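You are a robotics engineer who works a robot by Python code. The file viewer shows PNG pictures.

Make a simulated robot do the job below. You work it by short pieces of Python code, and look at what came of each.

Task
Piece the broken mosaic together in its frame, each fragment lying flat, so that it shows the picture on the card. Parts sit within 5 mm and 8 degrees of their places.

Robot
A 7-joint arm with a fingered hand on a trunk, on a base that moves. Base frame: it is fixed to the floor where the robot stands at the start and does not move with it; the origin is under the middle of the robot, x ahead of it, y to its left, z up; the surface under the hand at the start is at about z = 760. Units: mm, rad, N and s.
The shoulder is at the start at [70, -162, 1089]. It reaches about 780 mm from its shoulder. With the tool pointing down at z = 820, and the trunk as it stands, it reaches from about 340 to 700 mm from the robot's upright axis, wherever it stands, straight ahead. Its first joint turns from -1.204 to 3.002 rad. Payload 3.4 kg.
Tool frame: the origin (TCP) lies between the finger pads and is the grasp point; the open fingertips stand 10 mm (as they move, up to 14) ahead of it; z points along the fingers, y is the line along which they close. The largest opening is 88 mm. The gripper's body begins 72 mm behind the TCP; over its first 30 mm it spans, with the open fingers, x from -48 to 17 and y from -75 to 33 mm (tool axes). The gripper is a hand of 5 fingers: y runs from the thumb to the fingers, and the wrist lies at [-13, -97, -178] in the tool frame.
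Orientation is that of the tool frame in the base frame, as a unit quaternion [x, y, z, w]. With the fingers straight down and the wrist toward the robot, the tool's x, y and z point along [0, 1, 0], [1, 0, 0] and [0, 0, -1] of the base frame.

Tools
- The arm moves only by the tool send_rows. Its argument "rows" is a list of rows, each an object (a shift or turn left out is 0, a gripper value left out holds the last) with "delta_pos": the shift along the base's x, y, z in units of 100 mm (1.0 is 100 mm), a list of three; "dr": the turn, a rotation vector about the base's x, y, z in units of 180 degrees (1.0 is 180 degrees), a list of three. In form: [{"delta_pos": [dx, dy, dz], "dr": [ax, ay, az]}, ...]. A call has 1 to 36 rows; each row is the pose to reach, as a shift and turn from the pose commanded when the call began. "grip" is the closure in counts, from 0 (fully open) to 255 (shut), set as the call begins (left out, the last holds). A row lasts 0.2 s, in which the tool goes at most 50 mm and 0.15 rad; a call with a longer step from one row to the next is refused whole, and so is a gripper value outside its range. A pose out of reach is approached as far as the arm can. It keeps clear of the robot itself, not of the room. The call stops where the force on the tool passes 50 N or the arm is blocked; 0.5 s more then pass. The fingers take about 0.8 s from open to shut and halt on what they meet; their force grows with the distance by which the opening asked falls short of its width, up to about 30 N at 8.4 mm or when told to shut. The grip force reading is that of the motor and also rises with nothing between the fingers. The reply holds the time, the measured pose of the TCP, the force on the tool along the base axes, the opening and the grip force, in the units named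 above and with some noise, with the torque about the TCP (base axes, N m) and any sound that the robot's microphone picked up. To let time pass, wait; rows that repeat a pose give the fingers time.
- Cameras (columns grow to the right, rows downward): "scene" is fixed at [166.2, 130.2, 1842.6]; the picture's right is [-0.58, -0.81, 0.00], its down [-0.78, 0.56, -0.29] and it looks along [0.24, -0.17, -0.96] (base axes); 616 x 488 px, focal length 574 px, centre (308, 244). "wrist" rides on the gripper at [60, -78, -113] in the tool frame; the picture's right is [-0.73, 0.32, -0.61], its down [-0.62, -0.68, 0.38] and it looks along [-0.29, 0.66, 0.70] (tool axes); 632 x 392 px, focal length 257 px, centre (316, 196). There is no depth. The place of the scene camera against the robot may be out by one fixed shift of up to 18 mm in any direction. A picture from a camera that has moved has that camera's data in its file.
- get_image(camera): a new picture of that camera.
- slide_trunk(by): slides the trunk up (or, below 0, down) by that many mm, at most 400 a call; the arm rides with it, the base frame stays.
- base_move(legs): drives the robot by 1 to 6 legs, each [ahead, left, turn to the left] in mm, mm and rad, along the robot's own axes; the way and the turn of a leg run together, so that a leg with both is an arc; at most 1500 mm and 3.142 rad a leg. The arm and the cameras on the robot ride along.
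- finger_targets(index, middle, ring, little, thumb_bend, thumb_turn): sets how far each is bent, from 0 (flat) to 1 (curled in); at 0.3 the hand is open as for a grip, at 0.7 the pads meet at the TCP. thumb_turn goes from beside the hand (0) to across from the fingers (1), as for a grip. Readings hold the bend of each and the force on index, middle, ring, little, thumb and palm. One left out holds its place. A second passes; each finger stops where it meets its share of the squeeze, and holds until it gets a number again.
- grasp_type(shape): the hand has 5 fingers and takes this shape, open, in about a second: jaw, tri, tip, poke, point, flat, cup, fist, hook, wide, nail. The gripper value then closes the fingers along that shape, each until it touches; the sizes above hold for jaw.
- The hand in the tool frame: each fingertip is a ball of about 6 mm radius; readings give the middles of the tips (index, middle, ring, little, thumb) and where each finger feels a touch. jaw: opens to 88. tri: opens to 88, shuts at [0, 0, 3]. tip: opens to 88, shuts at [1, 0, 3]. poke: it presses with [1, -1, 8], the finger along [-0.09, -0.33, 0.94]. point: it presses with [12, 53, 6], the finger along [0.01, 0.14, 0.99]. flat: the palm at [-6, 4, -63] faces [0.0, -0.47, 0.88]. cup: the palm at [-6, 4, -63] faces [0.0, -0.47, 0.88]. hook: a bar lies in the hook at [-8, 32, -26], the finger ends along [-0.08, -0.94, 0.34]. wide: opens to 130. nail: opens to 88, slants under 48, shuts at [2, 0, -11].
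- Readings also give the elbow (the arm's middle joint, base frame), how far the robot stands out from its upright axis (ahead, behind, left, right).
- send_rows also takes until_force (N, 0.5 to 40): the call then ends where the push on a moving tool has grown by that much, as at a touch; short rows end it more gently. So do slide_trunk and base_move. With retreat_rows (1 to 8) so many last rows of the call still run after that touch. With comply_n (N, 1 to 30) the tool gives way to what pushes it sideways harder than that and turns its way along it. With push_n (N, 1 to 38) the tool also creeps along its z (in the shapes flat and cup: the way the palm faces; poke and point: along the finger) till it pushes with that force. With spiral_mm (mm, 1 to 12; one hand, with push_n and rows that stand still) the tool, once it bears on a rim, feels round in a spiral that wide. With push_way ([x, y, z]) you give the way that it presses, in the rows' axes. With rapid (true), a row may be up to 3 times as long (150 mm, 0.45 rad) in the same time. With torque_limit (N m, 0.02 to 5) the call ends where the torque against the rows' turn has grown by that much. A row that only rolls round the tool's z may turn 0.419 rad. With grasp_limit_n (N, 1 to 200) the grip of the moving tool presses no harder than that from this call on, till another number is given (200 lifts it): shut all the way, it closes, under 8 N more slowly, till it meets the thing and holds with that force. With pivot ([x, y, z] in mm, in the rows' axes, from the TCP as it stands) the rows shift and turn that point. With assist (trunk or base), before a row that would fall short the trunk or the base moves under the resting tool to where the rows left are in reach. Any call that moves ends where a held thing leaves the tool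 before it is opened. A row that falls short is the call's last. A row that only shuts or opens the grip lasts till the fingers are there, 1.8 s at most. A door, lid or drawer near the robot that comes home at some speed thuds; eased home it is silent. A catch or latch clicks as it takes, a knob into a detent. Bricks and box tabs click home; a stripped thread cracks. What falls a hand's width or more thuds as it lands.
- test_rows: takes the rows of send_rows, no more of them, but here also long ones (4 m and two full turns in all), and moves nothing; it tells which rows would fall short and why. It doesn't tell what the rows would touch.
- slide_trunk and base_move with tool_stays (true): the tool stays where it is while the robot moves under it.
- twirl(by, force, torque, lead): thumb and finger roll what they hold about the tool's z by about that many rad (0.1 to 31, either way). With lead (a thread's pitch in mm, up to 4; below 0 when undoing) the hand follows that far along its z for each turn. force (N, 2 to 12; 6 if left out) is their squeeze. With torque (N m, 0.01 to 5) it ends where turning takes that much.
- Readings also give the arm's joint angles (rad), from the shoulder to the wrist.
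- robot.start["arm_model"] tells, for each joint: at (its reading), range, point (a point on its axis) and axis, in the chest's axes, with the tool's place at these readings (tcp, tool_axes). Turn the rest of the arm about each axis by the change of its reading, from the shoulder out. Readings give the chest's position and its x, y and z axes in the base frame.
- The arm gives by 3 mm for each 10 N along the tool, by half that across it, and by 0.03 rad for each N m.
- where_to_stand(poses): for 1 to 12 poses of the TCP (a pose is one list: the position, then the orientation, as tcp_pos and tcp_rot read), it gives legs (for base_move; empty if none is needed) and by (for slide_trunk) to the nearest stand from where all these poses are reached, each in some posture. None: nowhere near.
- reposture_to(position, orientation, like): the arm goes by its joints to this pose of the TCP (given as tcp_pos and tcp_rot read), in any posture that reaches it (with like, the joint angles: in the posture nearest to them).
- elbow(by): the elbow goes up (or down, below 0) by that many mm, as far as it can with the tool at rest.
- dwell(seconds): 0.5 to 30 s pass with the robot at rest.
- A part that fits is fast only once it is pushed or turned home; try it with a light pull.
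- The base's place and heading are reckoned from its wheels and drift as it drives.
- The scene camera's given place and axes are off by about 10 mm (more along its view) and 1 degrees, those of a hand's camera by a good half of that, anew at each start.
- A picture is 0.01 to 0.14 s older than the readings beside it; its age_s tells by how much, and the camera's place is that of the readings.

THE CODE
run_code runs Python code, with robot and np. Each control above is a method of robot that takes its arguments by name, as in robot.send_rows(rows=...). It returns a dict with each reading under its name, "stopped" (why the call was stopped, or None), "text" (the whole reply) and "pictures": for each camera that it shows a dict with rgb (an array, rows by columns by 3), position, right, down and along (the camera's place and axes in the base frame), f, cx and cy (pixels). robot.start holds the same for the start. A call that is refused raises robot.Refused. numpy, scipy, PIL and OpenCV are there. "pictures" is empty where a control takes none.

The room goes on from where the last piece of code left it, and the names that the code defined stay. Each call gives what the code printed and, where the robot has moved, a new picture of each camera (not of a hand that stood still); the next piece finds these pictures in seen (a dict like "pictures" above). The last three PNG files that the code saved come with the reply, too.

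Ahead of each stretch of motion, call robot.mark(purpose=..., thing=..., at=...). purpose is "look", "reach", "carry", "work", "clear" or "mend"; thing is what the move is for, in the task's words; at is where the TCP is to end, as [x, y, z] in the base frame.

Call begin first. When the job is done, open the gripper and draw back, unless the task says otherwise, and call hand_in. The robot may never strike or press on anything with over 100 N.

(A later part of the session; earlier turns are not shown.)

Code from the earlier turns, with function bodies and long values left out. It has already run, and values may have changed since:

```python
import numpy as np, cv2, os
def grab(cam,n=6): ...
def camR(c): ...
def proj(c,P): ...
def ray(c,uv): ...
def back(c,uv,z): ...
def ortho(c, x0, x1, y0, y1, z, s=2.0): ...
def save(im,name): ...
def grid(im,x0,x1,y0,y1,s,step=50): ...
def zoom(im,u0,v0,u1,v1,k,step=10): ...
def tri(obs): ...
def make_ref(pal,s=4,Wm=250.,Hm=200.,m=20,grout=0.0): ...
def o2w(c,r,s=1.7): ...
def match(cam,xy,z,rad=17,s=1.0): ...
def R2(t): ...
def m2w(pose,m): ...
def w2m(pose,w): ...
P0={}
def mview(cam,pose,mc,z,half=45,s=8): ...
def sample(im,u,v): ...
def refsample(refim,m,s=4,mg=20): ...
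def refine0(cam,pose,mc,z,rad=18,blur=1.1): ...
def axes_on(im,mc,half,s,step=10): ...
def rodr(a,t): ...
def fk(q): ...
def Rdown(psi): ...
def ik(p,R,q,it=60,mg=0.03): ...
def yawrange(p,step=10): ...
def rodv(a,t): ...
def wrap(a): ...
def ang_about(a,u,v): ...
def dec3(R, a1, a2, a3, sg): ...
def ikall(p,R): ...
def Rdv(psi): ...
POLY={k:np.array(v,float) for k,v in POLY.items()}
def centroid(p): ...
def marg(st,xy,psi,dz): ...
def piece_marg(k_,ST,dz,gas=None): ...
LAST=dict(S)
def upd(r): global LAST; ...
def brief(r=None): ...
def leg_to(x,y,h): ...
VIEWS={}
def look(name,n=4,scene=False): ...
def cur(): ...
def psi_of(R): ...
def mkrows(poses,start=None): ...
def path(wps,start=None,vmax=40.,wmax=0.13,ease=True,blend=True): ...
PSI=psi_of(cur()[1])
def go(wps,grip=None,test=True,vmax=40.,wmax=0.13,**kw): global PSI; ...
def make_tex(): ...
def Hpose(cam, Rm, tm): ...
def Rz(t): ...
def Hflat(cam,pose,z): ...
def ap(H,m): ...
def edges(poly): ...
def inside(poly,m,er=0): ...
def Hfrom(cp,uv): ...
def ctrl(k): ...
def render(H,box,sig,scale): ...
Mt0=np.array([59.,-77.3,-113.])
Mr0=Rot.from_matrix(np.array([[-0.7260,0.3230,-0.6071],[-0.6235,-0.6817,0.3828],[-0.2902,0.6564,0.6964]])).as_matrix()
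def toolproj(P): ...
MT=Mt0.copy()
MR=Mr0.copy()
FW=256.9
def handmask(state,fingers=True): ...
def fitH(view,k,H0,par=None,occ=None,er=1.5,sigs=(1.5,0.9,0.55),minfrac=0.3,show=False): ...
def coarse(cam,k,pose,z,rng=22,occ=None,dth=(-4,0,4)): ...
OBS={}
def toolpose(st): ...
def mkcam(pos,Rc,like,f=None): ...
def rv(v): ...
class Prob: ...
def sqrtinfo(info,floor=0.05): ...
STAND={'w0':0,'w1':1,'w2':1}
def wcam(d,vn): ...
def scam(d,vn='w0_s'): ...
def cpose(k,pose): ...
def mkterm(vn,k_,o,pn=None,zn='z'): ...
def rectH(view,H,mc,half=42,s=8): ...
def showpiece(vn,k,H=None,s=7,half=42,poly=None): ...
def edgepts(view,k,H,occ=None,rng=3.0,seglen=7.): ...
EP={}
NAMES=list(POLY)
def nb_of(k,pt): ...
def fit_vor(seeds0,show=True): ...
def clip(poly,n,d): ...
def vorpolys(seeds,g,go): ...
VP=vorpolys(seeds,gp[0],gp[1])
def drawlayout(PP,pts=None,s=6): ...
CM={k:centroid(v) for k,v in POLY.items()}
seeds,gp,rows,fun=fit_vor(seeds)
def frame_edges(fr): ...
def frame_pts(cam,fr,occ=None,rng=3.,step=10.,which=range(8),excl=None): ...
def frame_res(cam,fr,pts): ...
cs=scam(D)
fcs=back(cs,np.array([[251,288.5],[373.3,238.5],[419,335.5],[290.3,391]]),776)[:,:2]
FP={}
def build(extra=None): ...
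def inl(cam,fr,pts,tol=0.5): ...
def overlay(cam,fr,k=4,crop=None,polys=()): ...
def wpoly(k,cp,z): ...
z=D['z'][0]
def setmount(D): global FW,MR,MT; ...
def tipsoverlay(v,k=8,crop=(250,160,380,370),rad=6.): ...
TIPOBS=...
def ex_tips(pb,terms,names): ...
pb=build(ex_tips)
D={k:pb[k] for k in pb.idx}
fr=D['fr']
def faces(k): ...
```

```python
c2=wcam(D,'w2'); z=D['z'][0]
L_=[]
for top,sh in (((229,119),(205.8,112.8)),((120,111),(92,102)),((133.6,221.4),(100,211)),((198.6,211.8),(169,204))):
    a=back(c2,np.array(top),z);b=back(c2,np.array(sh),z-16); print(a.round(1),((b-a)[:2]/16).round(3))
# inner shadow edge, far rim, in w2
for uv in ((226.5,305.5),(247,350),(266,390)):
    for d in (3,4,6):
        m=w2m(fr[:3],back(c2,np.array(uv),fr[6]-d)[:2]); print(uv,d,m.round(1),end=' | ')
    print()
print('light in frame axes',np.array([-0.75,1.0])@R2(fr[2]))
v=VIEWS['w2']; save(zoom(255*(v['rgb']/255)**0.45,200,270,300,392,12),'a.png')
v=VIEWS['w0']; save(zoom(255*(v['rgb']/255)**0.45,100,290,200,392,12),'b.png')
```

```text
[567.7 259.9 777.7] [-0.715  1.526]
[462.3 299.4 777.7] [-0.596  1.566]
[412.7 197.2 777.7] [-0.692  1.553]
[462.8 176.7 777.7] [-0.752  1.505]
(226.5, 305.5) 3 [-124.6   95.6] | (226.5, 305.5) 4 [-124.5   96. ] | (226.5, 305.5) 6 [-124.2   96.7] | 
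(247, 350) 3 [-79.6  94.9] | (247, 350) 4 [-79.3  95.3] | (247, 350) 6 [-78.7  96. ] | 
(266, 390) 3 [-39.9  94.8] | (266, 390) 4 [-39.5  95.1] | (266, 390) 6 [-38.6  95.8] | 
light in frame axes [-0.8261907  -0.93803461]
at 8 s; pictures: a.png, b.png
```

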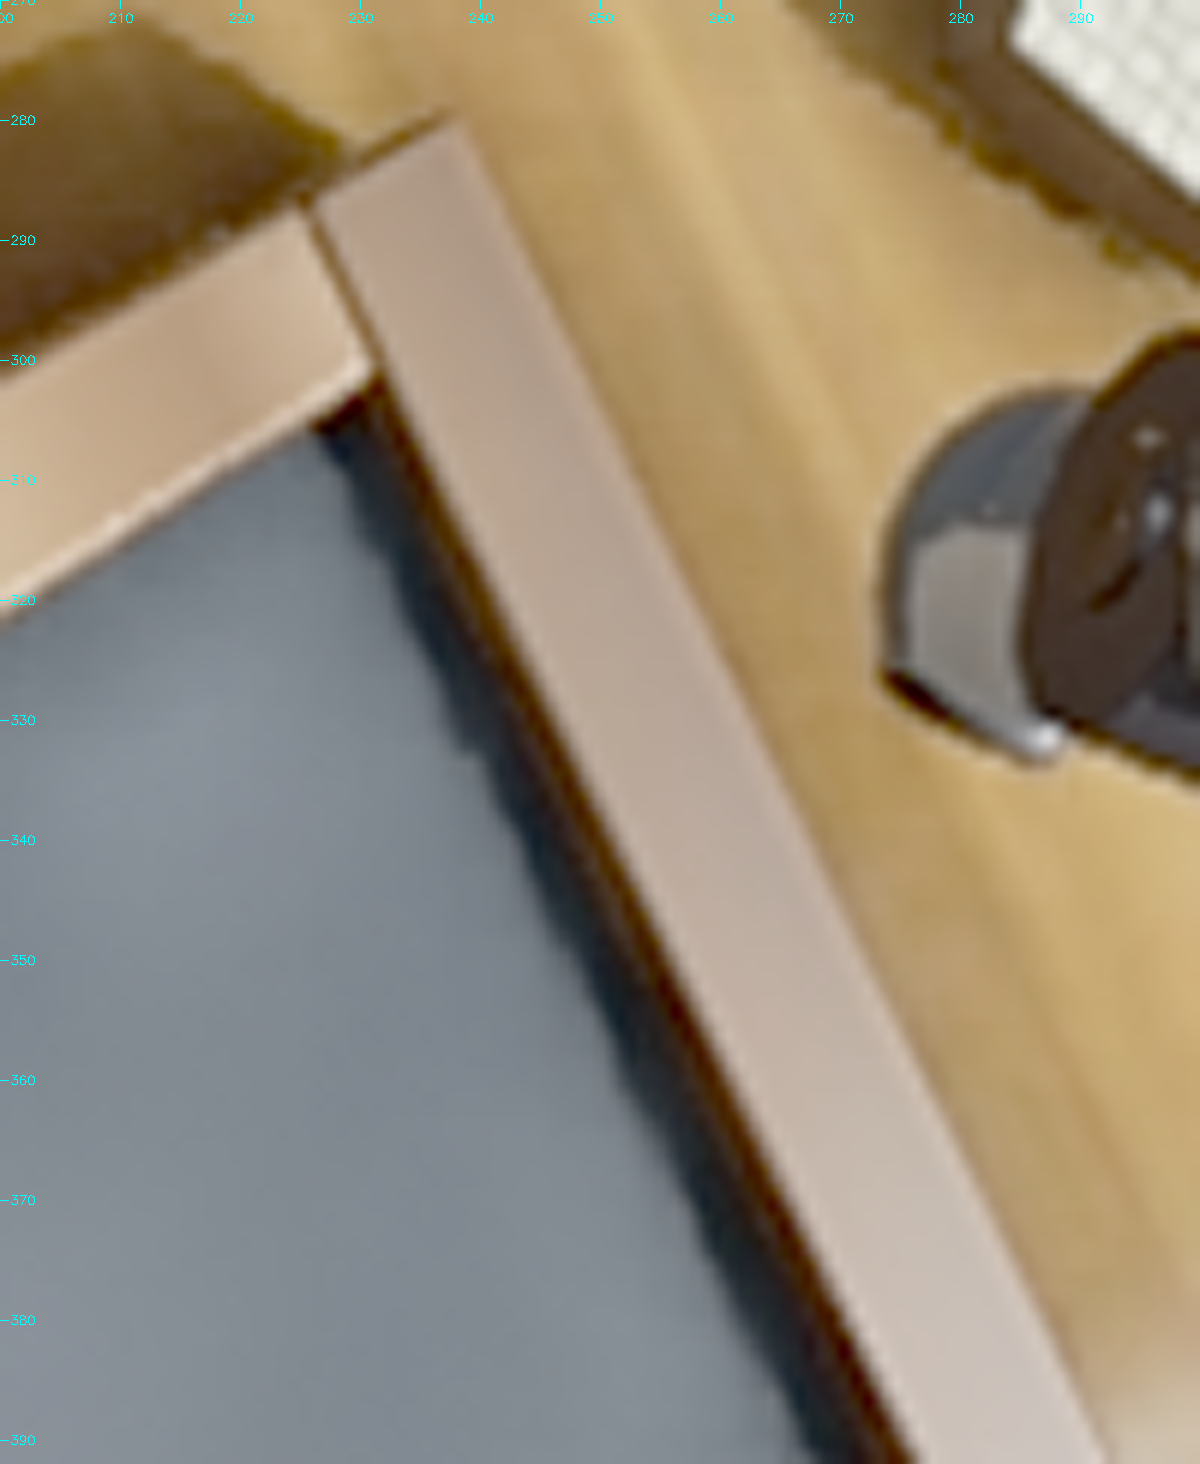

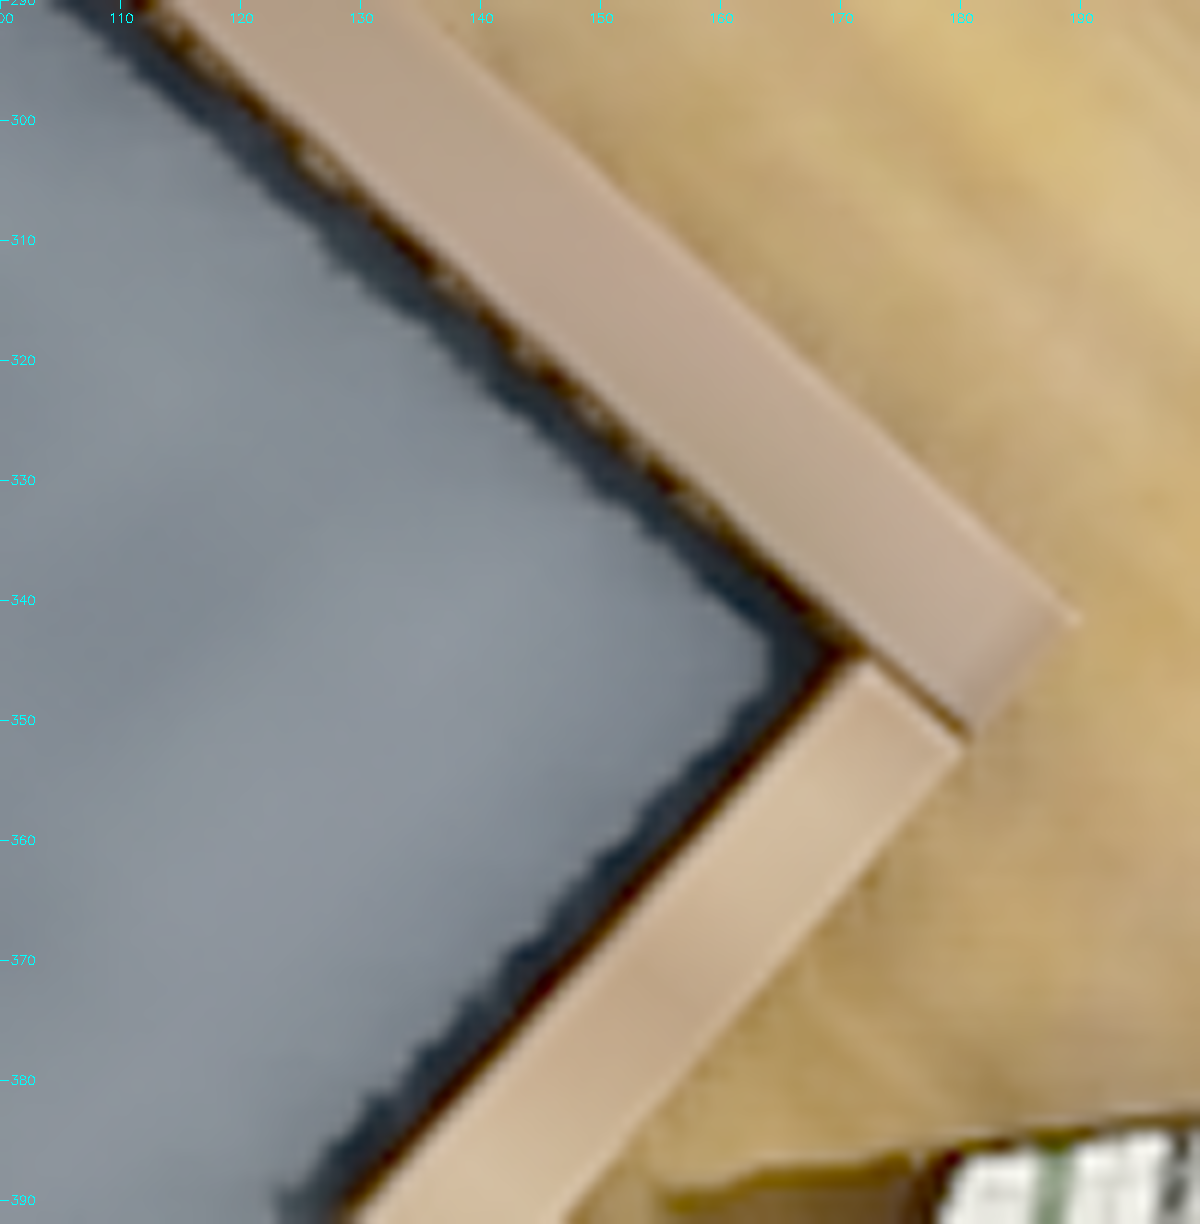

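```python
def grasp(k,ff,tf,mix=0.0,shift=0.0):
    """fingers on the face toward ff, thumb on the face toward tf -> centre (mosaic), heading of tool y (mosaic), width"""
    F={f[4]:f for f in faces(k)}; nf=F[ff][1]; nt=F[tf][1]
    y=(1-mix)*nf-mix*nt; y/=np.linalg.norm(y); x=np.array([-y[1],y[0]])   # tool x (left of y, seen from above)
    p=POLY[k]; best=None
    def hit(f,o,sg):
        t=(f[2]+6-f[1]@o)/(f[1]@(sg*y)); c=o+sg*y*t-6*f[1]; a=p[f[0]];b=p[(f[0]+1)%len(p)]; s=(c-a)@(b-a)/f[3]
        return t,min(s,f[3]-s)
    for s in np.arange(-15,15.1,0.5):
        o=CM[k]+s*x
        t1,m1=hit(F[ff],o+7*x,1);t2,m2=hit(F[ff],o-6.3*x,1);t3,m3=hit(F[tf],o-0.6*x,-1)
        mg=min(m1,m2,m3); cost=abs(s-shift)+3*max(0,6-mg)
        if best is None or cost<best[0]: best=(cost,s,mg,o+y*(((t1+t2)/2-t3)/2+0.8),(t1+t2)/2+t3-12)
    return dict(k=k,c=best[3],a=np.arctan2(y[1],y[0]),w=best[4],off=best[1],mg=best[2])
G=grasp('cBL','S','L2',0.2); print(G)
def grip_for(w): return 255*(1-w/88.)
def near(a,ref): return ref+wrap(a-ref)
def tcp_for(G,cp): return (G['c']-CM[G['k']])@R2(cp[2]).T+cp[:2], cp[2]+G['a']
ZT=D['z'][0]
xy,ps=tcp_for(G,D['p_cBL']); ps=near(ps,PSI)
slot=lambda k,fr: np.r_[m2w(fr[:3],CM[k]),fr[2]]
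xy2,ps2=tcp_for(G,slot('cBL',fr)); ps2=near(ps2,np.radians(90))
print(xy,np.degrees(ps),xy2,np.degrees(ps2))
def test_seq(wps):
    X=[];p,R=cur();prev=np.r_[p,near(psi_of(R),PSI)]
    for w in wps:
        a=np.r_[w[0],w[1]]; n=int(np.ceil(max(abs(a[3]-prev[3])/0.6,1e-3)))
        X+=[prev+(a-prev)*(i+1)/n for i in range(n)]; prev=a
    return robot.test_rows(rows=mkrows([(x[:3],Rdown(x[3])) for x in X]))['text']
print(test_seq([((*xy,815),ps),((*xy,777),ps),((*xy,830),ps),((*xy2,830),ps2),((*xy2,786),ps2)]))
```

```text
{'k': 'cBL', 'c': array([-102.52217112,  -77.93356454]), 'a': np.float64(-1.6238327502288898), 'w': np.float64(45.17390537081019), 'off': np.float64(0.0), 'mg': np.float64(14.394943217180243)}
[528.75589002 140.20168064] -1.424635901987135 [256.33479597 100.7833748 ] 165.2036952029494
every row is in reach
fingertips at the last pose, as now bent (base frame): [[219.0, 102.0, 782.0], [222.0, 116.0, 783.0], [267.0, 118.0, 833.0], [271.0, 127.0, 838.0], [293.0, 90.0, 783.0]]
at 8 s; pictures: scene, wrist
```

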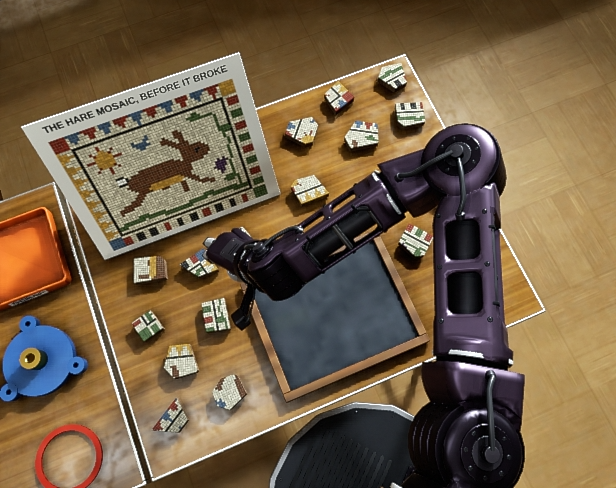

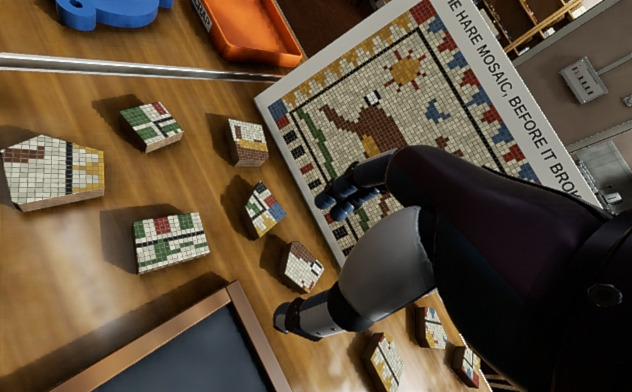

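```python
print(back(scam(D),np.array([[105,260],[280.5,193.5]]),762))
robot.mark(purpose='reach',thing='blue corner fragment',at=[float(xy[0]),float(xy[1]),778])
r=go([((*xy,806),ps)],grip=grip_for(G['w']+14))
print(r['fingertips'])
def camof(v):
    p,R=toolpose(v['state']); return mkcam(p+R@MT,MR@R.T,v,FW)
v=look('w3',4); STAND['w3']=1
def observe(vn,poses,minscale=0.45,co=False,verbose=True):
    """poses: {piece:(cp,z)} in the present base frame"""
    v=VIEWS[vn]; c=camof(v); occ=handmask(v['state']); out={}
    for k_,(cp,z) in poses.items():
        P=np.r_[cp[:2],z]; dep=(P-c['position'])@c['along']
        if dep<40: continue
        uv=proj(c,P)
        if not(0<uv[0]<631 and 0<uv[1]<391): continue
        pose=np.r_[cp[:2]-R2(cp[2])@CM[k_],cp[2]]
        uvp=proj(c,wpoly(k_,cp,z)); sc_=np.sqrt(cv2.contourArea(uvp.astype(np.float32))/cv2.contourArea(POLY[k_].astype(np.float32)))
        if sc_<minscale: continue
        mk=np.zeros(occ.shape,np.uint8); cv2.fillPoly(mk,[np.int32(uvp)],1)
        if ((mk>0)&~occ).sum()<0.45*cv2.contourArea(uvp.astype(np.float32)): continue
        if co:
            s_,pose=coarse(c,k_,pose,z,rng=co,dth=(-2,0,2))
        o=fitH(v,k_,Hflat(c,pose,z),occ=occ,er=0.8)
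        if o and o['rms']<22: out[k_]=o
    return out
ob=observe('w3',{k:(D['p_'+k],ZT) for k in NAMES})
for k_,o in ob.items(): OBS['w3',k_]=o; print(k_,round(o['rms'],1),round(o['frac'],2),round(o['scale'],2))
P0={k:np.r_[D['p_'+k][:2]-R2(D['p_'+k][2])@CM[k],D['p_'+k][2]] for k in NAMES}
pb=build(ex_tips); D={k:pb[k] for k in pb.idx}; fr=D['fr']; setmount(D); ZT=D['z'][0]
for k_ in ('mount','scene','z','fr','p_cBL','v_w1','v_w2','v_w3'): print(k_,pb[k_].round(4),pb.e(k_).round(4))
print([(n,round(float(c),1)) for n,c in zip(pb.names,pb.chi) if c>1 ])
save(overlay(wcam(D,'w3'),fr,4,(0,0,420,392),[(wpoly(k,D['p_'+k],ZT),(255,0,255)) for k in P0]+[(wpoly(k,D['p_'+k],ZT-16),(0,255,0)) for k in P0]),'a.png')
```

```text
[[644.23702097 286.49165519 762.        ]
 [568.06970061 -67.37250683 762.        ]]
t 9.3 stop None tcp [527.2, 139.7, 805.5] psi -1.6 z-axis [ 0.     0.003 -1.   ] F [-0.3, -0.2, -0.2] w 59.3 gf 0.0 q [1.436, 0.836, -2.121, 1.62, 0.62, -0.969, 1.866] chest z 1187.6
[[6.9, 35.0, 4.1], [-7.5, 34.8, 3.0], [-20.6, -5.9, -45.1], [-31.8, -6.1, -51.5], [-0.9, -36.1, 2.1]]
tail 19.3 0.43 1.18
belly 12.8 0.93 1.36
cBL 8.5 1.16 1.42
mount [ 3.8516e+00  6.6540e-01 -3.0594e+00 -2.5000e-03  1.4000e-03 -2.3000e-03] [0.572  0.6651 0.9103 0.0014 0.0012 0.0031]
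scene [ 5.79900e-01  5.06600e+00 -2.36597e+01 -3.50000e-03 -1.29000e-02
  1.93000e-02] [2.3921e+00 1.5619e+00 1.2914e+00 1.4000e-03 2.2000e-03 2.9000e-03]
z [779.1153] [0.9369]
fr [309.9832 -15.0282  -1.7787 126.1175 101.2433  14.     777.7979] [6.5940e-01 6.5510e-01 3.2000e-03 1.3030e-01 1.3860e-01 5.0000e+00
 1.0627e+00]
p_cBL [527.2615 139.9565  -4.6871] [0.6526 0.5678 0.0034]
v_w1 [ 0.1014  0.1225  0.0287  0.0002 -0.0002  0.0017] [0.2612 0.2692 0.2183 0.0013 0.0013 0.0012]
v_w2 [-3.081e-01 -4.985e-01  8.300e-03 -6.000e-04  3.000e-04 -8.000e-04] [0.2369 0.2206 0.1836 0.0012 0.0013 0.0012]
v_w3 [ 0.2139  0.3678 -0.3582  0.0005  0.0008 -0.0008] [0.2467 0.2615 0.219  0.0015 0.0017 0.0014]
[(('w1', 'belly'), 1.1), (('w0', 'head'), 1.3), (('w3', 'tail'), 5.9), (('w3', 'belly'), 1.2), (('w3', 'cBL'), 7.6)]
at 9 s; pictures: scene, wrist, a.png
```

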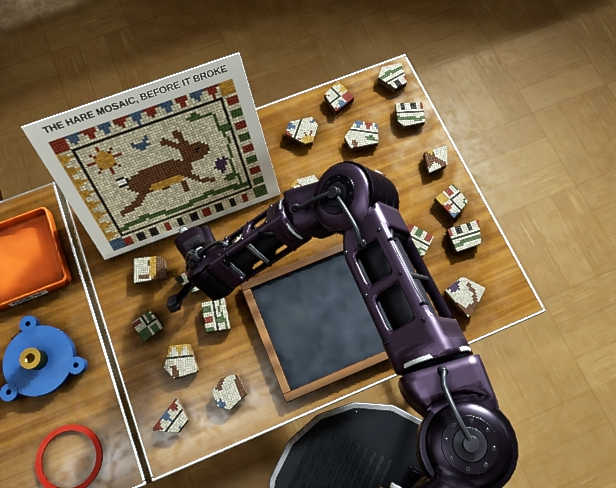

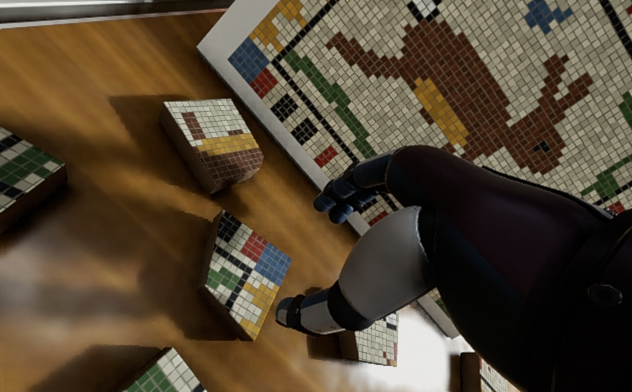

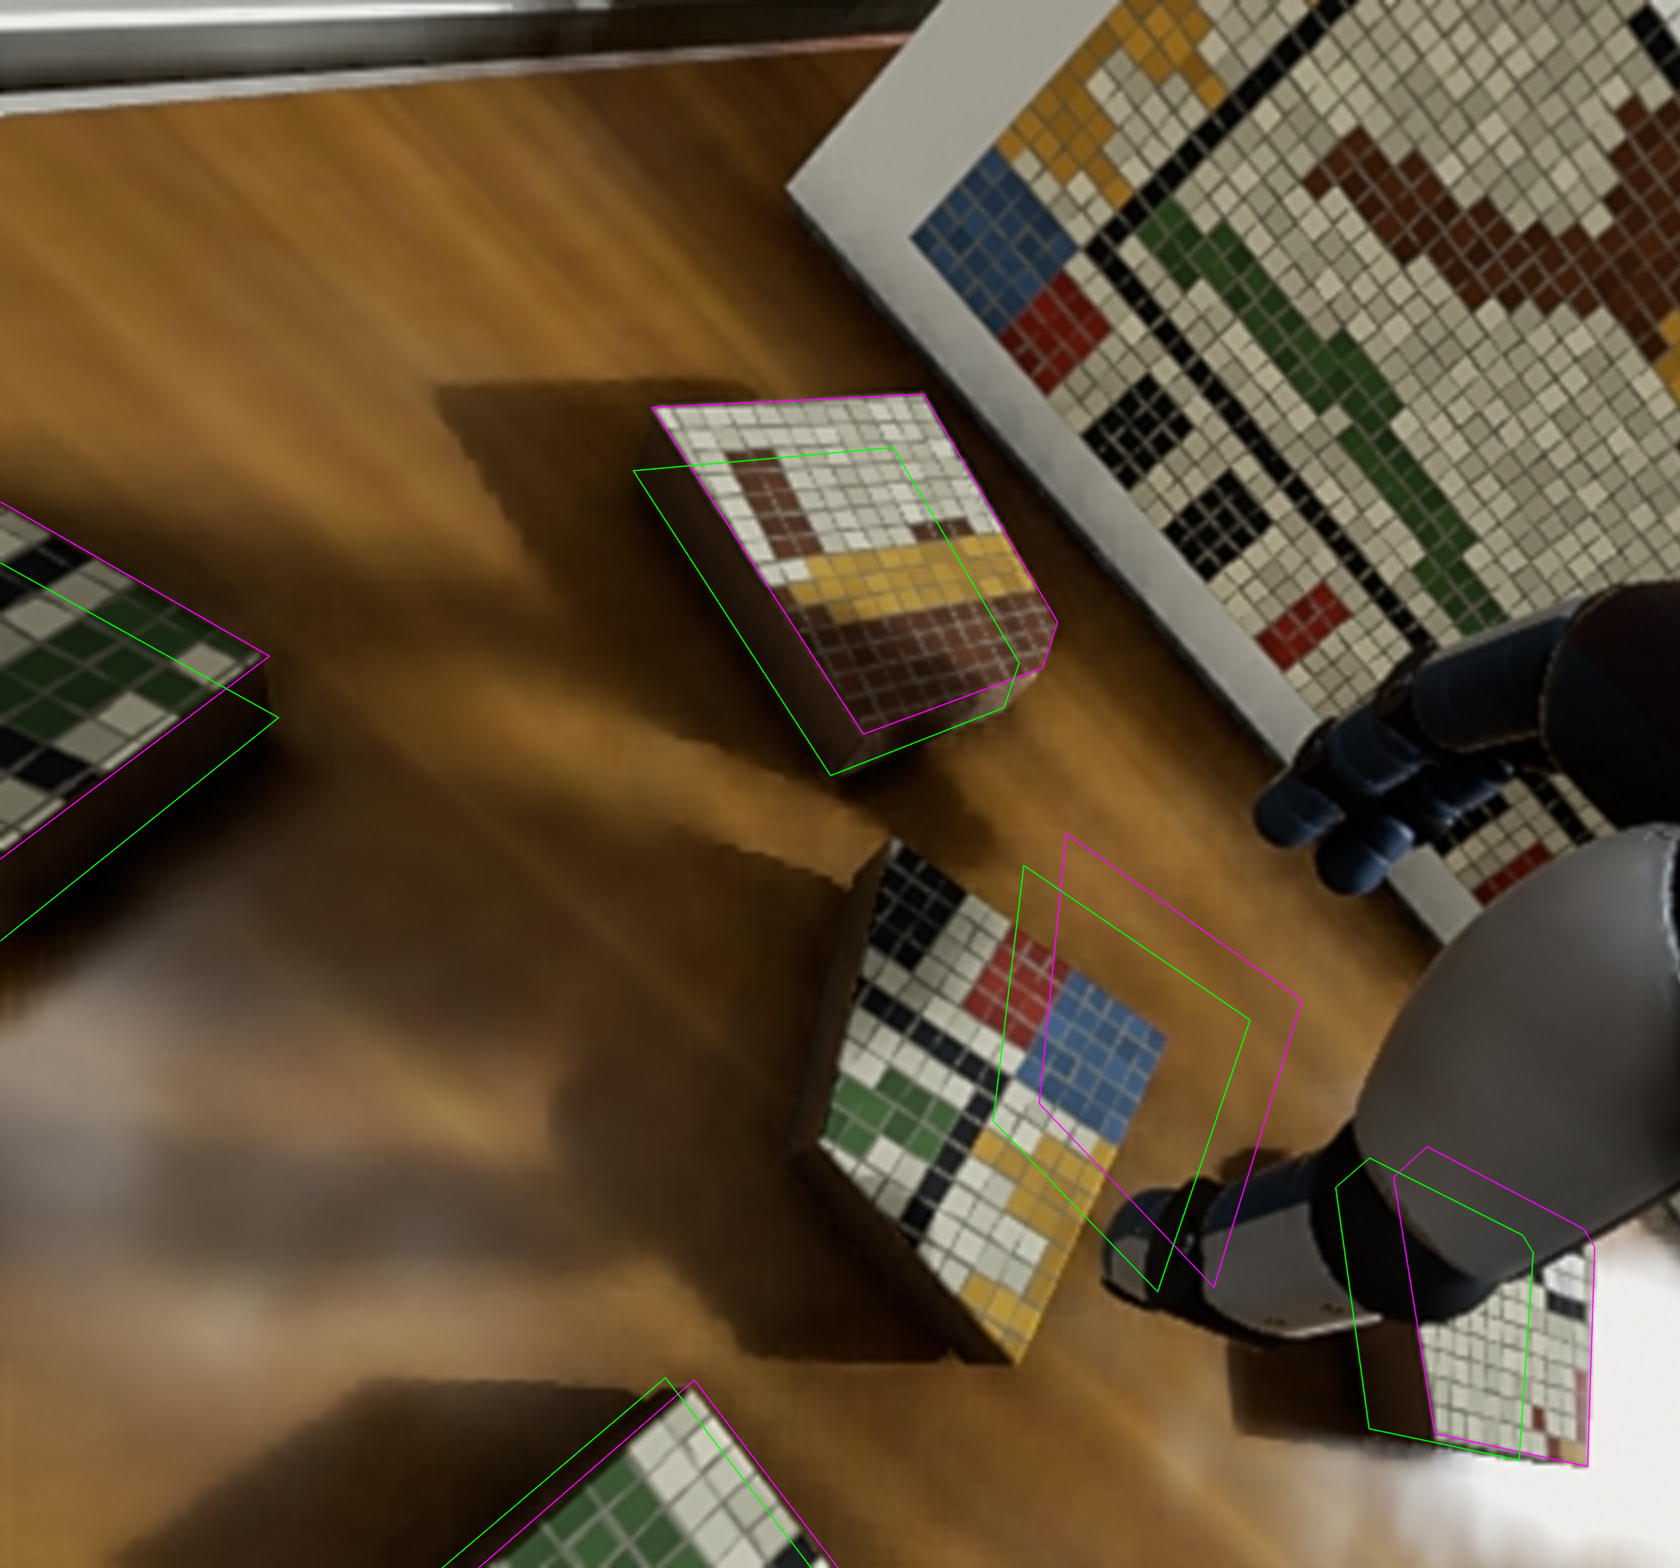

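```python
def fit6(v,k,cp,z,occ,tilt=True,c=None,sigs=(1.5,0.9,0.55),R0=None):
    """pose of fragment k's top in the base frame: p=(x,y,z,rx,ry,rz)"""
    c=c or camof(v); R0=Rz(cp[2]) if R0 is None else R0
    def fH(p):
        Rm=rv(p[3:6] if tilt else np.r_[0,0,p[3]])@R0; return Hpose(c,Rm,p[:3]-Rm@np.r_[CM[k],0])
    p0=np.r_[cp[:2],z,np.zeros(3 if tilt else 1)]
    o=fitH(v,k,fH(p0),par=(p0,fH,np.r_[.01,.01,.01,np.full(len(p0)-3,1e-4)]),occ=occ,er=0.8,sigs=sigs)
    if o is None: return None
    p=o['p']; o['R']=rv(p[3:6] if tilt else np.r_[0,0,p[3]])@R0; o['P']=p[:3]; o['cp']=np.r_[p[:2],np.arctan2(o['R'][1,0],o['R'][0,0])]; o['sd']=np.sqrt(np.diag(np.linalg.inv(o['info'])))
    return o
def topose(k,cp): return np.r_[cp[:2]-R2(cp[2])@CM[k],cp[2]]
del OBS['w3','cBL'],OBS['w3','tail']
pb=build(ex_tips); D={k:pb[k] for k in pb.idx}; fr=D['fr']; setmount(D); ZT=D['z'][0]
for k_ in ('mount','z','fr','p_cBL','v_w3'): print(k_,pb[k_].round(4),pb.e(k_).round(4))
v=VIEWS['w3']; occ=handmask(v['state'])
s_,pose=coarse(camof(v),'cBL',topose('cBL',D['p_cBL']),ZT,rng=40,dth=range(-20,21,4)); print(s_,cpose('cBL',pose))
o=fit6(v,'cBL',cpose('cBL',pose),ZT,occ); print(o['p'].round(3),o['sd'].round(3),o['rms'],np.degrees(o['cp'][2]))
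o=fit6(v,'belly',D['p_belly'],ZT,occ); print(o['p'].round(3),o['sd'].round(3),o['rms'],D['p_belly'])
# every other fragment, in the scene camera
s3=grab('scene',3); s3['state']=dict(LAST); VIEWS['w3_s']=s3
save(overlay(scam(D,'w3_s'),fr,3,None,[(wpoly(k,D['p_'+k],ZT),(255,0,255)) for k in P0]),'a.png')
```

```text
mount [ 4.0188e+00  5.7850e-01 -3.1605e+00 -2.6000e-03  9.0000e-04 -2.3000e-03] [0.576  0.6736 0.918  0.0014 0.0012 0.0032]
z [779.2407] [0.9555]
fr [309.8357 -14.9214  -1.7789 126.1037 101.2424  14.     777.9388] [6.7040e-01 6.6740e-01 3.2000e-03 1.3100e-01 1.3870e-01 5.0000e+00
 1.0758e+00]
p_cBL [527.1335 140.0087  -4.6873] [0.6696 0.5839 0.0034]
v_w3 [ 0.2795  0.3741 -0.3063 -0.0006  0.0007 -0.0006] [0.2624 0.2626 0.2477 0.0017 0.0017 0.0018]
0.8432652 [507.09399325 161.92716892  -4.75713961]
[ 5.06631e+02  1.62619e+02  7.79546e+02 -1.30000e-02 -1.40000e-02
  1.50000e-02] [0.071 0.056 0.186 0.006 0.006 0.002] 14.29930650875544 88.281664553398
[5.72713e+02 2.23026e+02 7.80301e+02 2.00000e-03 4.00000e-03 2.00000e-03] [0.249 0.06  0.309 0.004 0.004 0.003] 14.0600149847845 [573.59537653 223.49749794  -3.69217059]
at 9 s; pictures: a.png
```

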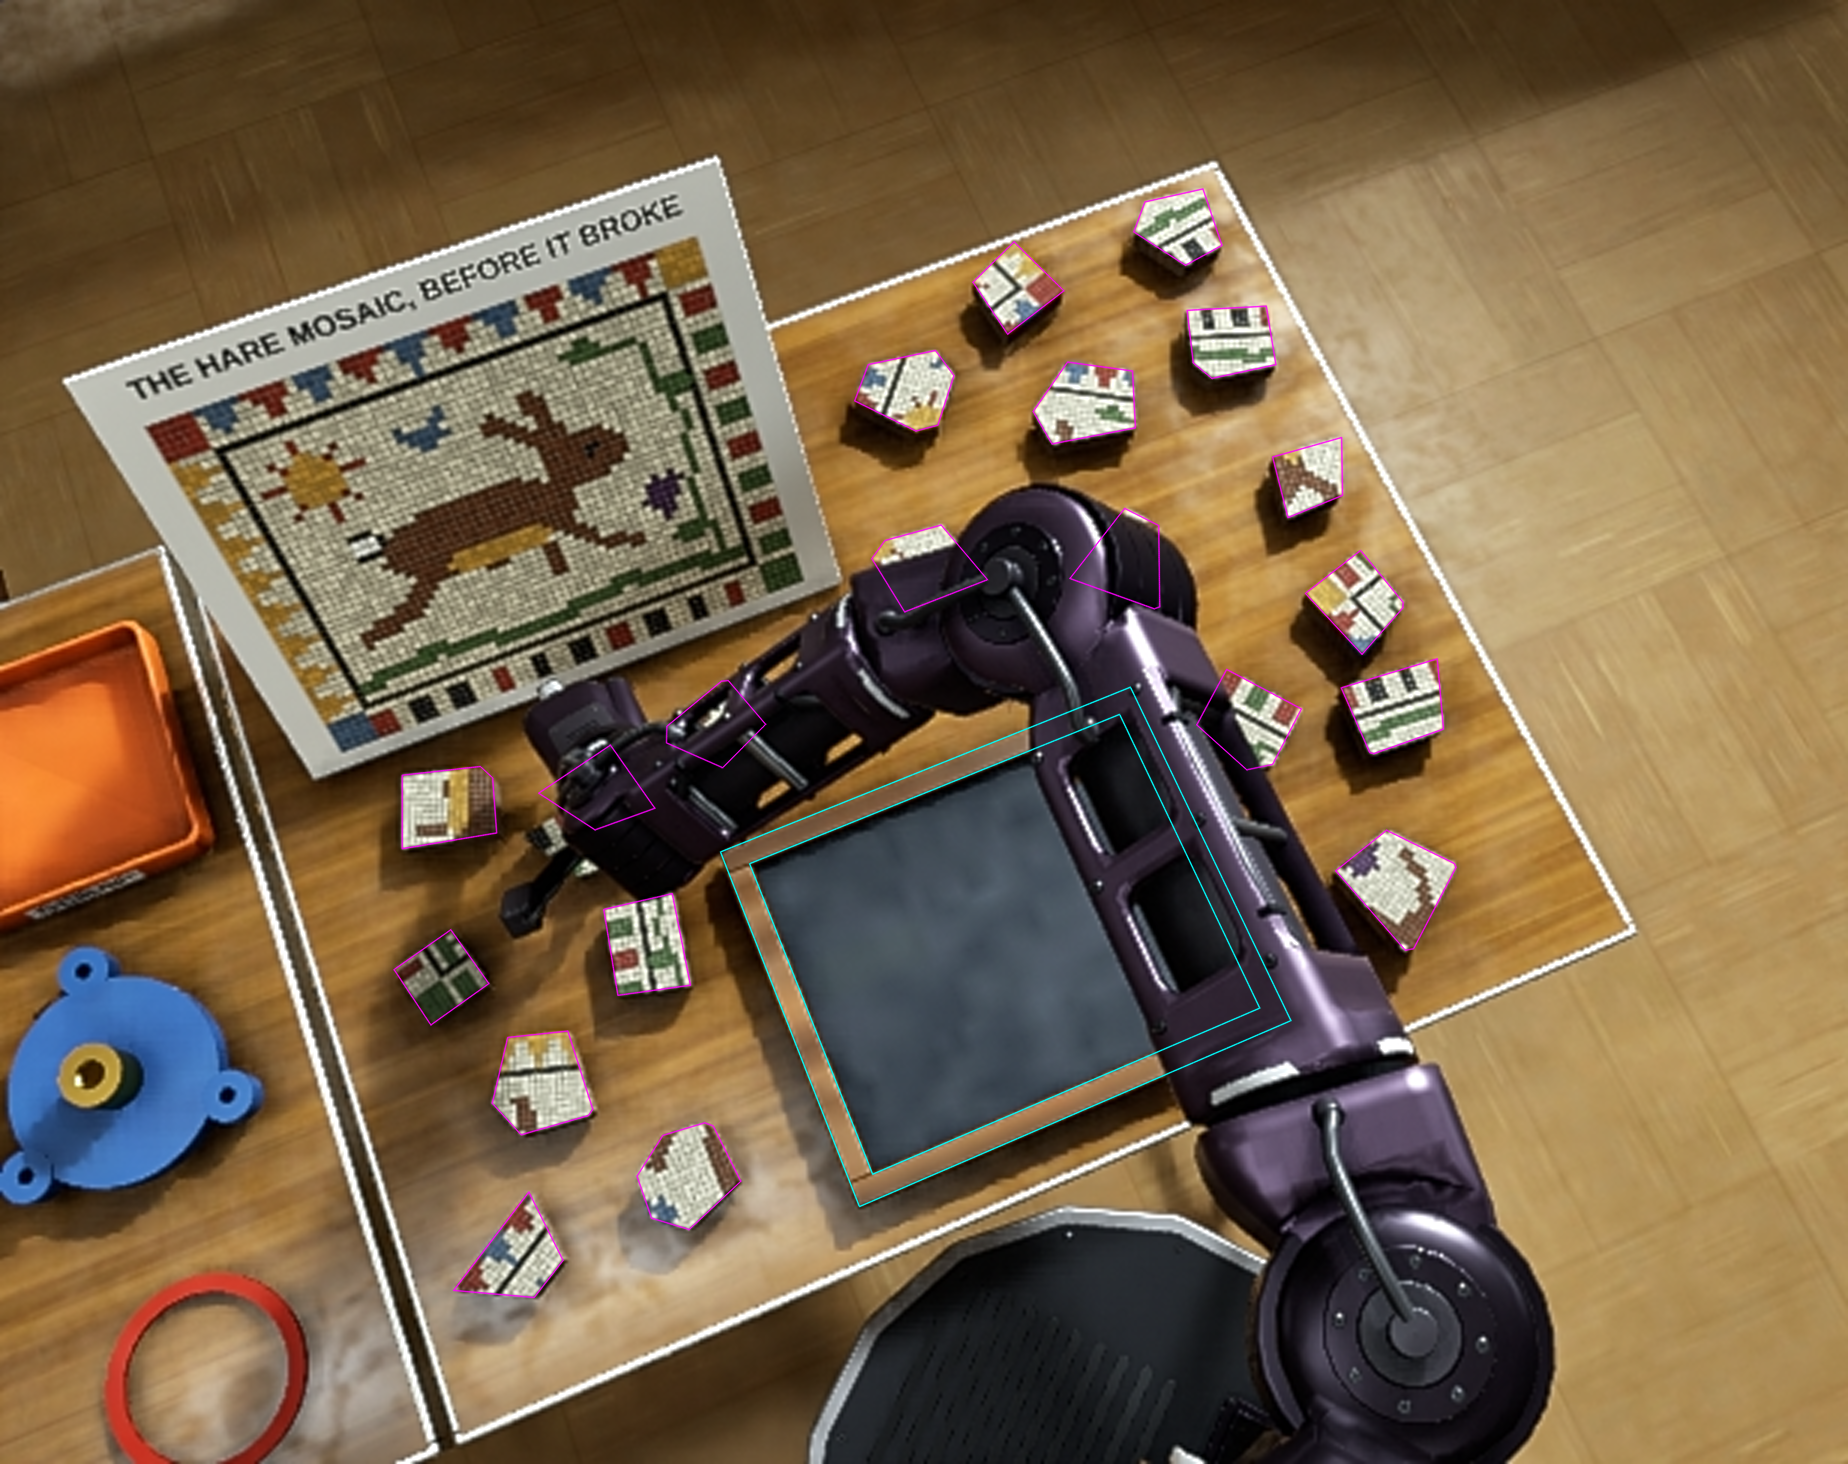

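```python
POS={k:D['p_'+k].copy() for k in NAMES}   # centroid x,y,theta in the present base frame
o=fit6(v,'cBL',cpose('cBL',pose),ZT,occ,tilt=False); POS['cBL']=o['cp']; print(o['p'],o['sd'])
def pdist(P,pt):
    a=P;b=np.roll(P,-1,0);t=np.clip(((pt-a)*(b-a)).sum(1)/((b-a)**2).sum(1),0,1);d=np.linalg.norm(a+t[:,None]*(b-a)-pt,axis=1).min()
    return -d if inside(P,pt[None])[0] else d
def tipsxy(xy,ps,w):
    R=Rdown(ps)[:2,:2]; return xy+np.array([[7,w/2+5.3],[-7,w/2+5.3],[-.7,-w/2-6.8]])@R.T
def clearance(k,xy,ps,w,among=None):
    return sorted((round(min(pdist(wpoly(j,POS[j],0)[:,:2],t) for t in tipsxy(xy,ps,w))-6,1),j) for j in (among or NAMES) if j!=k)[:2]
xy,ps=tcp_for(G,POS['cBL']); ps=near(ps,PSI); print(clearance('cBL',xy,ps,G['w']+14))
robot.mark(purpose='reach',thing='blue corner fragment',at=[float(xy[0]),float(xy[1]),778.5])
r=go([((*xy,799),ps),((*xy,778.6),ps)],vmax=14,until_force=4)
print(xy,np.degrees(ps),r['fingertips'])
v=look('w4',3); STAND['w4']=1
o=fit6(v,'cBL',POS['cBL'],ZT,handmask(v['state']),tilt=False); print(o['p'],o['sd'],o['rms'],np.degrees(o['cp'][2]))
save(zoom(255*(v['rgb']/255)**0.7,220,160,400,340,7),'a.png')
```

```text
[5.06531253e+02 1.62698710e+02 7.79734183e+02 1.49628879e-02] [0.06449854 0.05205353 0.1776828  0.00104024]
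[(np.float64(6.6), 'R1'), (np.float64(29.3), 'belly')]
t 12.2 stop None tcp [507.6, 162.8, 778.6] psi -4.5 z-axis [-0.002 -0.004 -1.   ] F [0.1, -0.3, -0.5] w 59.3 gf 0.1 q [1.349, 0.749, -2.084, 1.595, 0.578, -1.052, 1.977] chest z 1187.6
[506.51726528 162.69987148] -4.745475255592357 [[6.9, 35.0, 4.1], [-7.5, 34.8, 3.0], [-20.6, -5.9, -45.1], [-31.8, -6.1, -51.5], [-0.9, -36.1, 2.1]]
[5.06270332e+02 1.63114745e+02 7.79684141e+02 4.75695259e-03] [0.1813265  0.17137169 0.30174923 0.00217897] 15.942134590534229 88.5658412743202
at 12 s; pictures: scene, wrist, a.png
```

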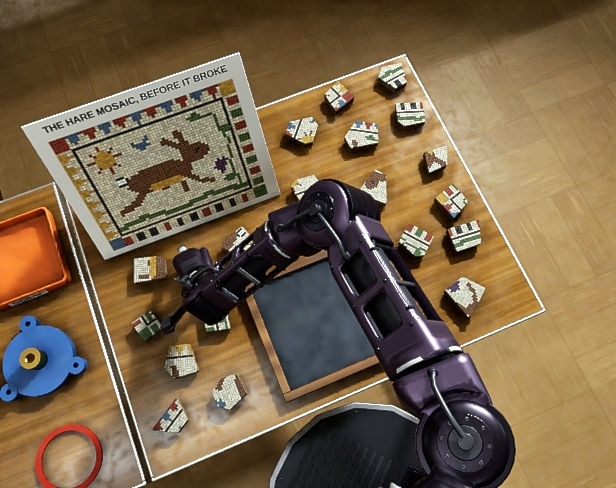

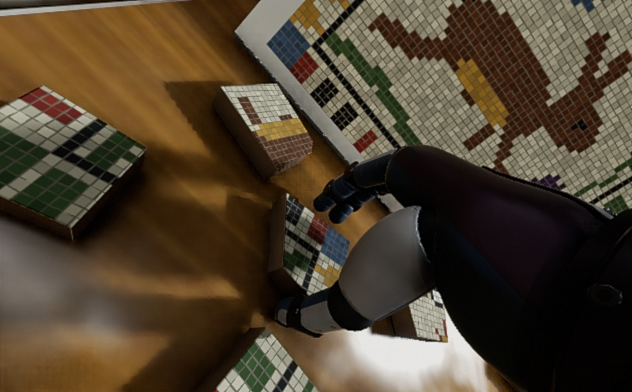

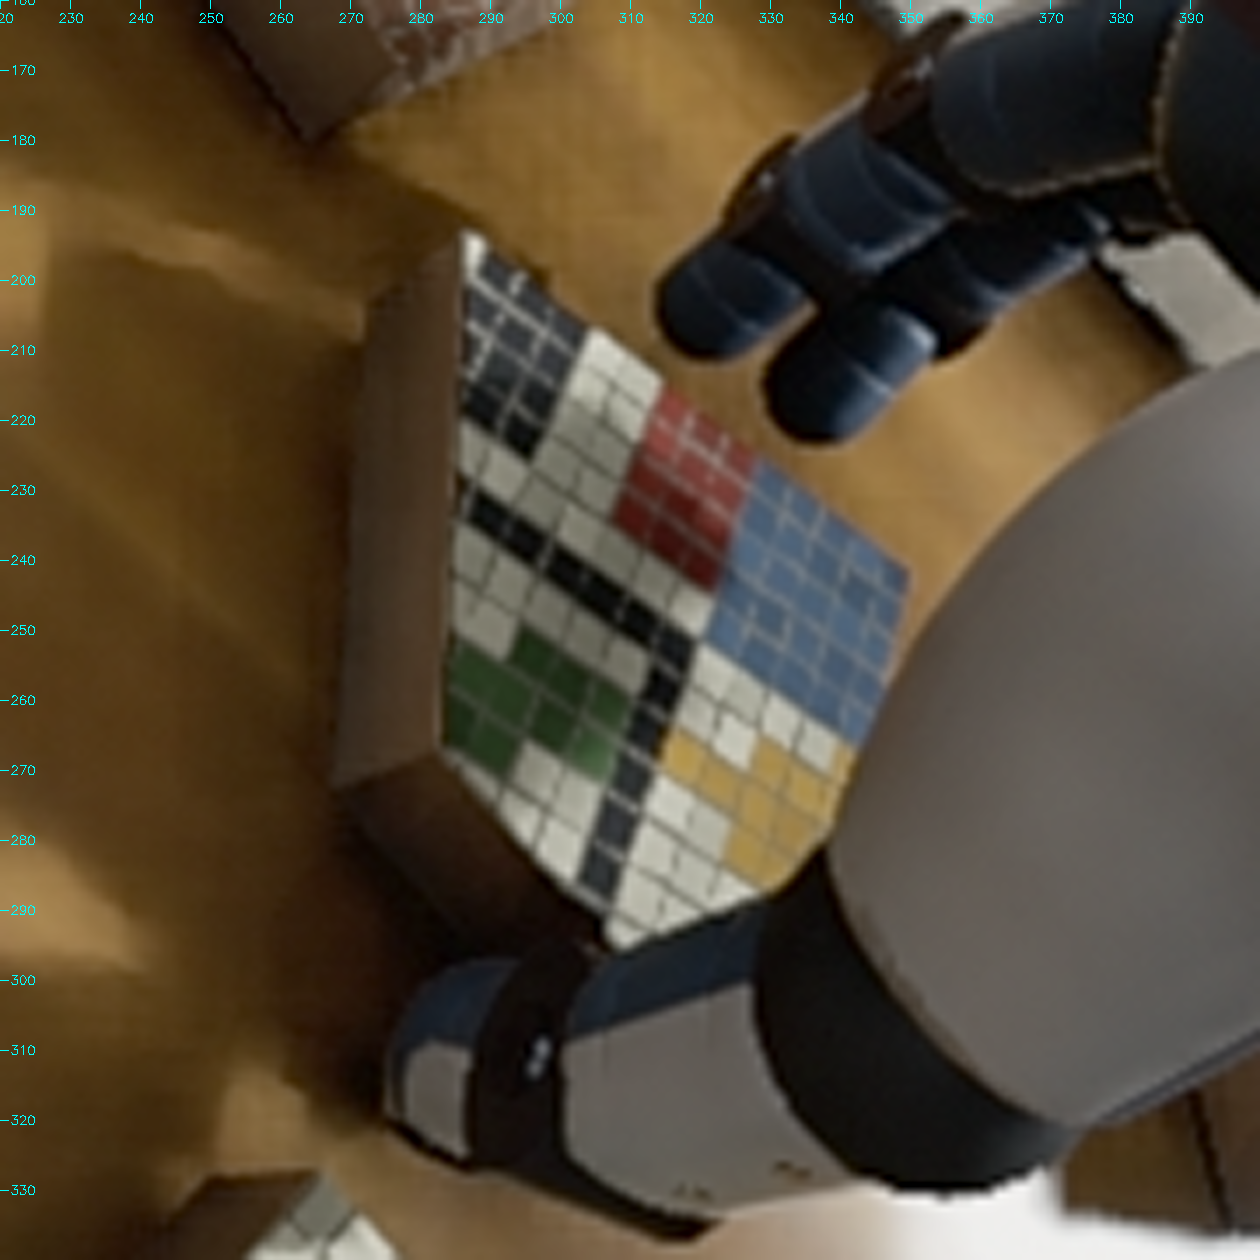

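```python
def still(n=1,**kw):
    r=upd(robot.send_rows(rows=[{'delta_pos':[0,0,0],'dr':[0,0,0]}]*n,**kw)); brief(); return r
r=still(1,grip=255,grasp_limit_n=8); print(r['text'])
v=look('w5',3)
o=fit6(v,'cBL',POS['cBL'],ZT,handmask(v['state'])); print(o['p'].round(3),o['sd'].round(3),o['rms'],np.degrees(o['cp'][2]))
save(zoom(255*(v['rgb']/255)**0.7,220,160,400,340,7),'a.png')
```

```text
t 13.6 stop None tcp [507.8, 162.8, 778.7] psi -4.5 z-axis [-0.002 -0.004 -1.   ] F [-0.4, 0.3, -0.6] w 40.6 gf 7.1 q [1.349, 0.749, -2.084, 1.595, 0.578, -1.052, 1.977] chest z 1187.6
time_s: 13.6
tcp_pos: [507.8, 162.8, 778.7]
tcp_rot: [0.734, 0.679, -0.002, 0.001]
contact_force: [-0.4, 0.3, -0.6]
mean force: [0.31, 0.07, 0.29]
ft_torque: [0.04, 0.0, 0.01]
width: 40.6
grasp_force: 7.1
shape: tri
bend: [0.54, 0.52, 0.95, 0.96, 0.48, 1.0]
finger forces: [1.4, 0.0, 0.1, 0.1, 1.2, 0.1]
fingertips: [[6.9, 23.1, 4.3], [-7.3, 25.9, 2.2], [-20.6, -5.9, -45.1], [-31.8, -6.1, -51.5], [-0.7, -31.1, 3.3]]
touch: [[7.3, 18.8, 4.5], -, -, -, [-1.0, -24.6, 2.9]]
joint angles: [1.349, 0.749, -2.084, 1.595, 0.578, -1.052, 1.977]
elbow: [358.5, -38.6, 1121.3]
joints allow a turn about the tool's z of: [1.571, -1.222]
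trunk travel left (down, up): [-675.0, 265.0]
robot x, y, heading: [-74.2, 128.3, 0.497]
stands out: [579.0, 261.0, 261.0, 431.0]
chest position: [-75.1, 126.6, 1187.6]
chest axes: [[0.8801, 0.4749, -0.0009], [-0.4749, 0.8801, 0.0018], [0.0016, -0.0011, 1.0]]
[5.04846e+02 1.63447e+02 7.80179e+02 8.00000e-03 1.80000e-02 2.70000e-02] [0.23  0.21  0.371 0.007 0.007 0.004] 16.1810011520565 89.83165430505866
at 14 s; pictures: scene, wrist, a.png
```

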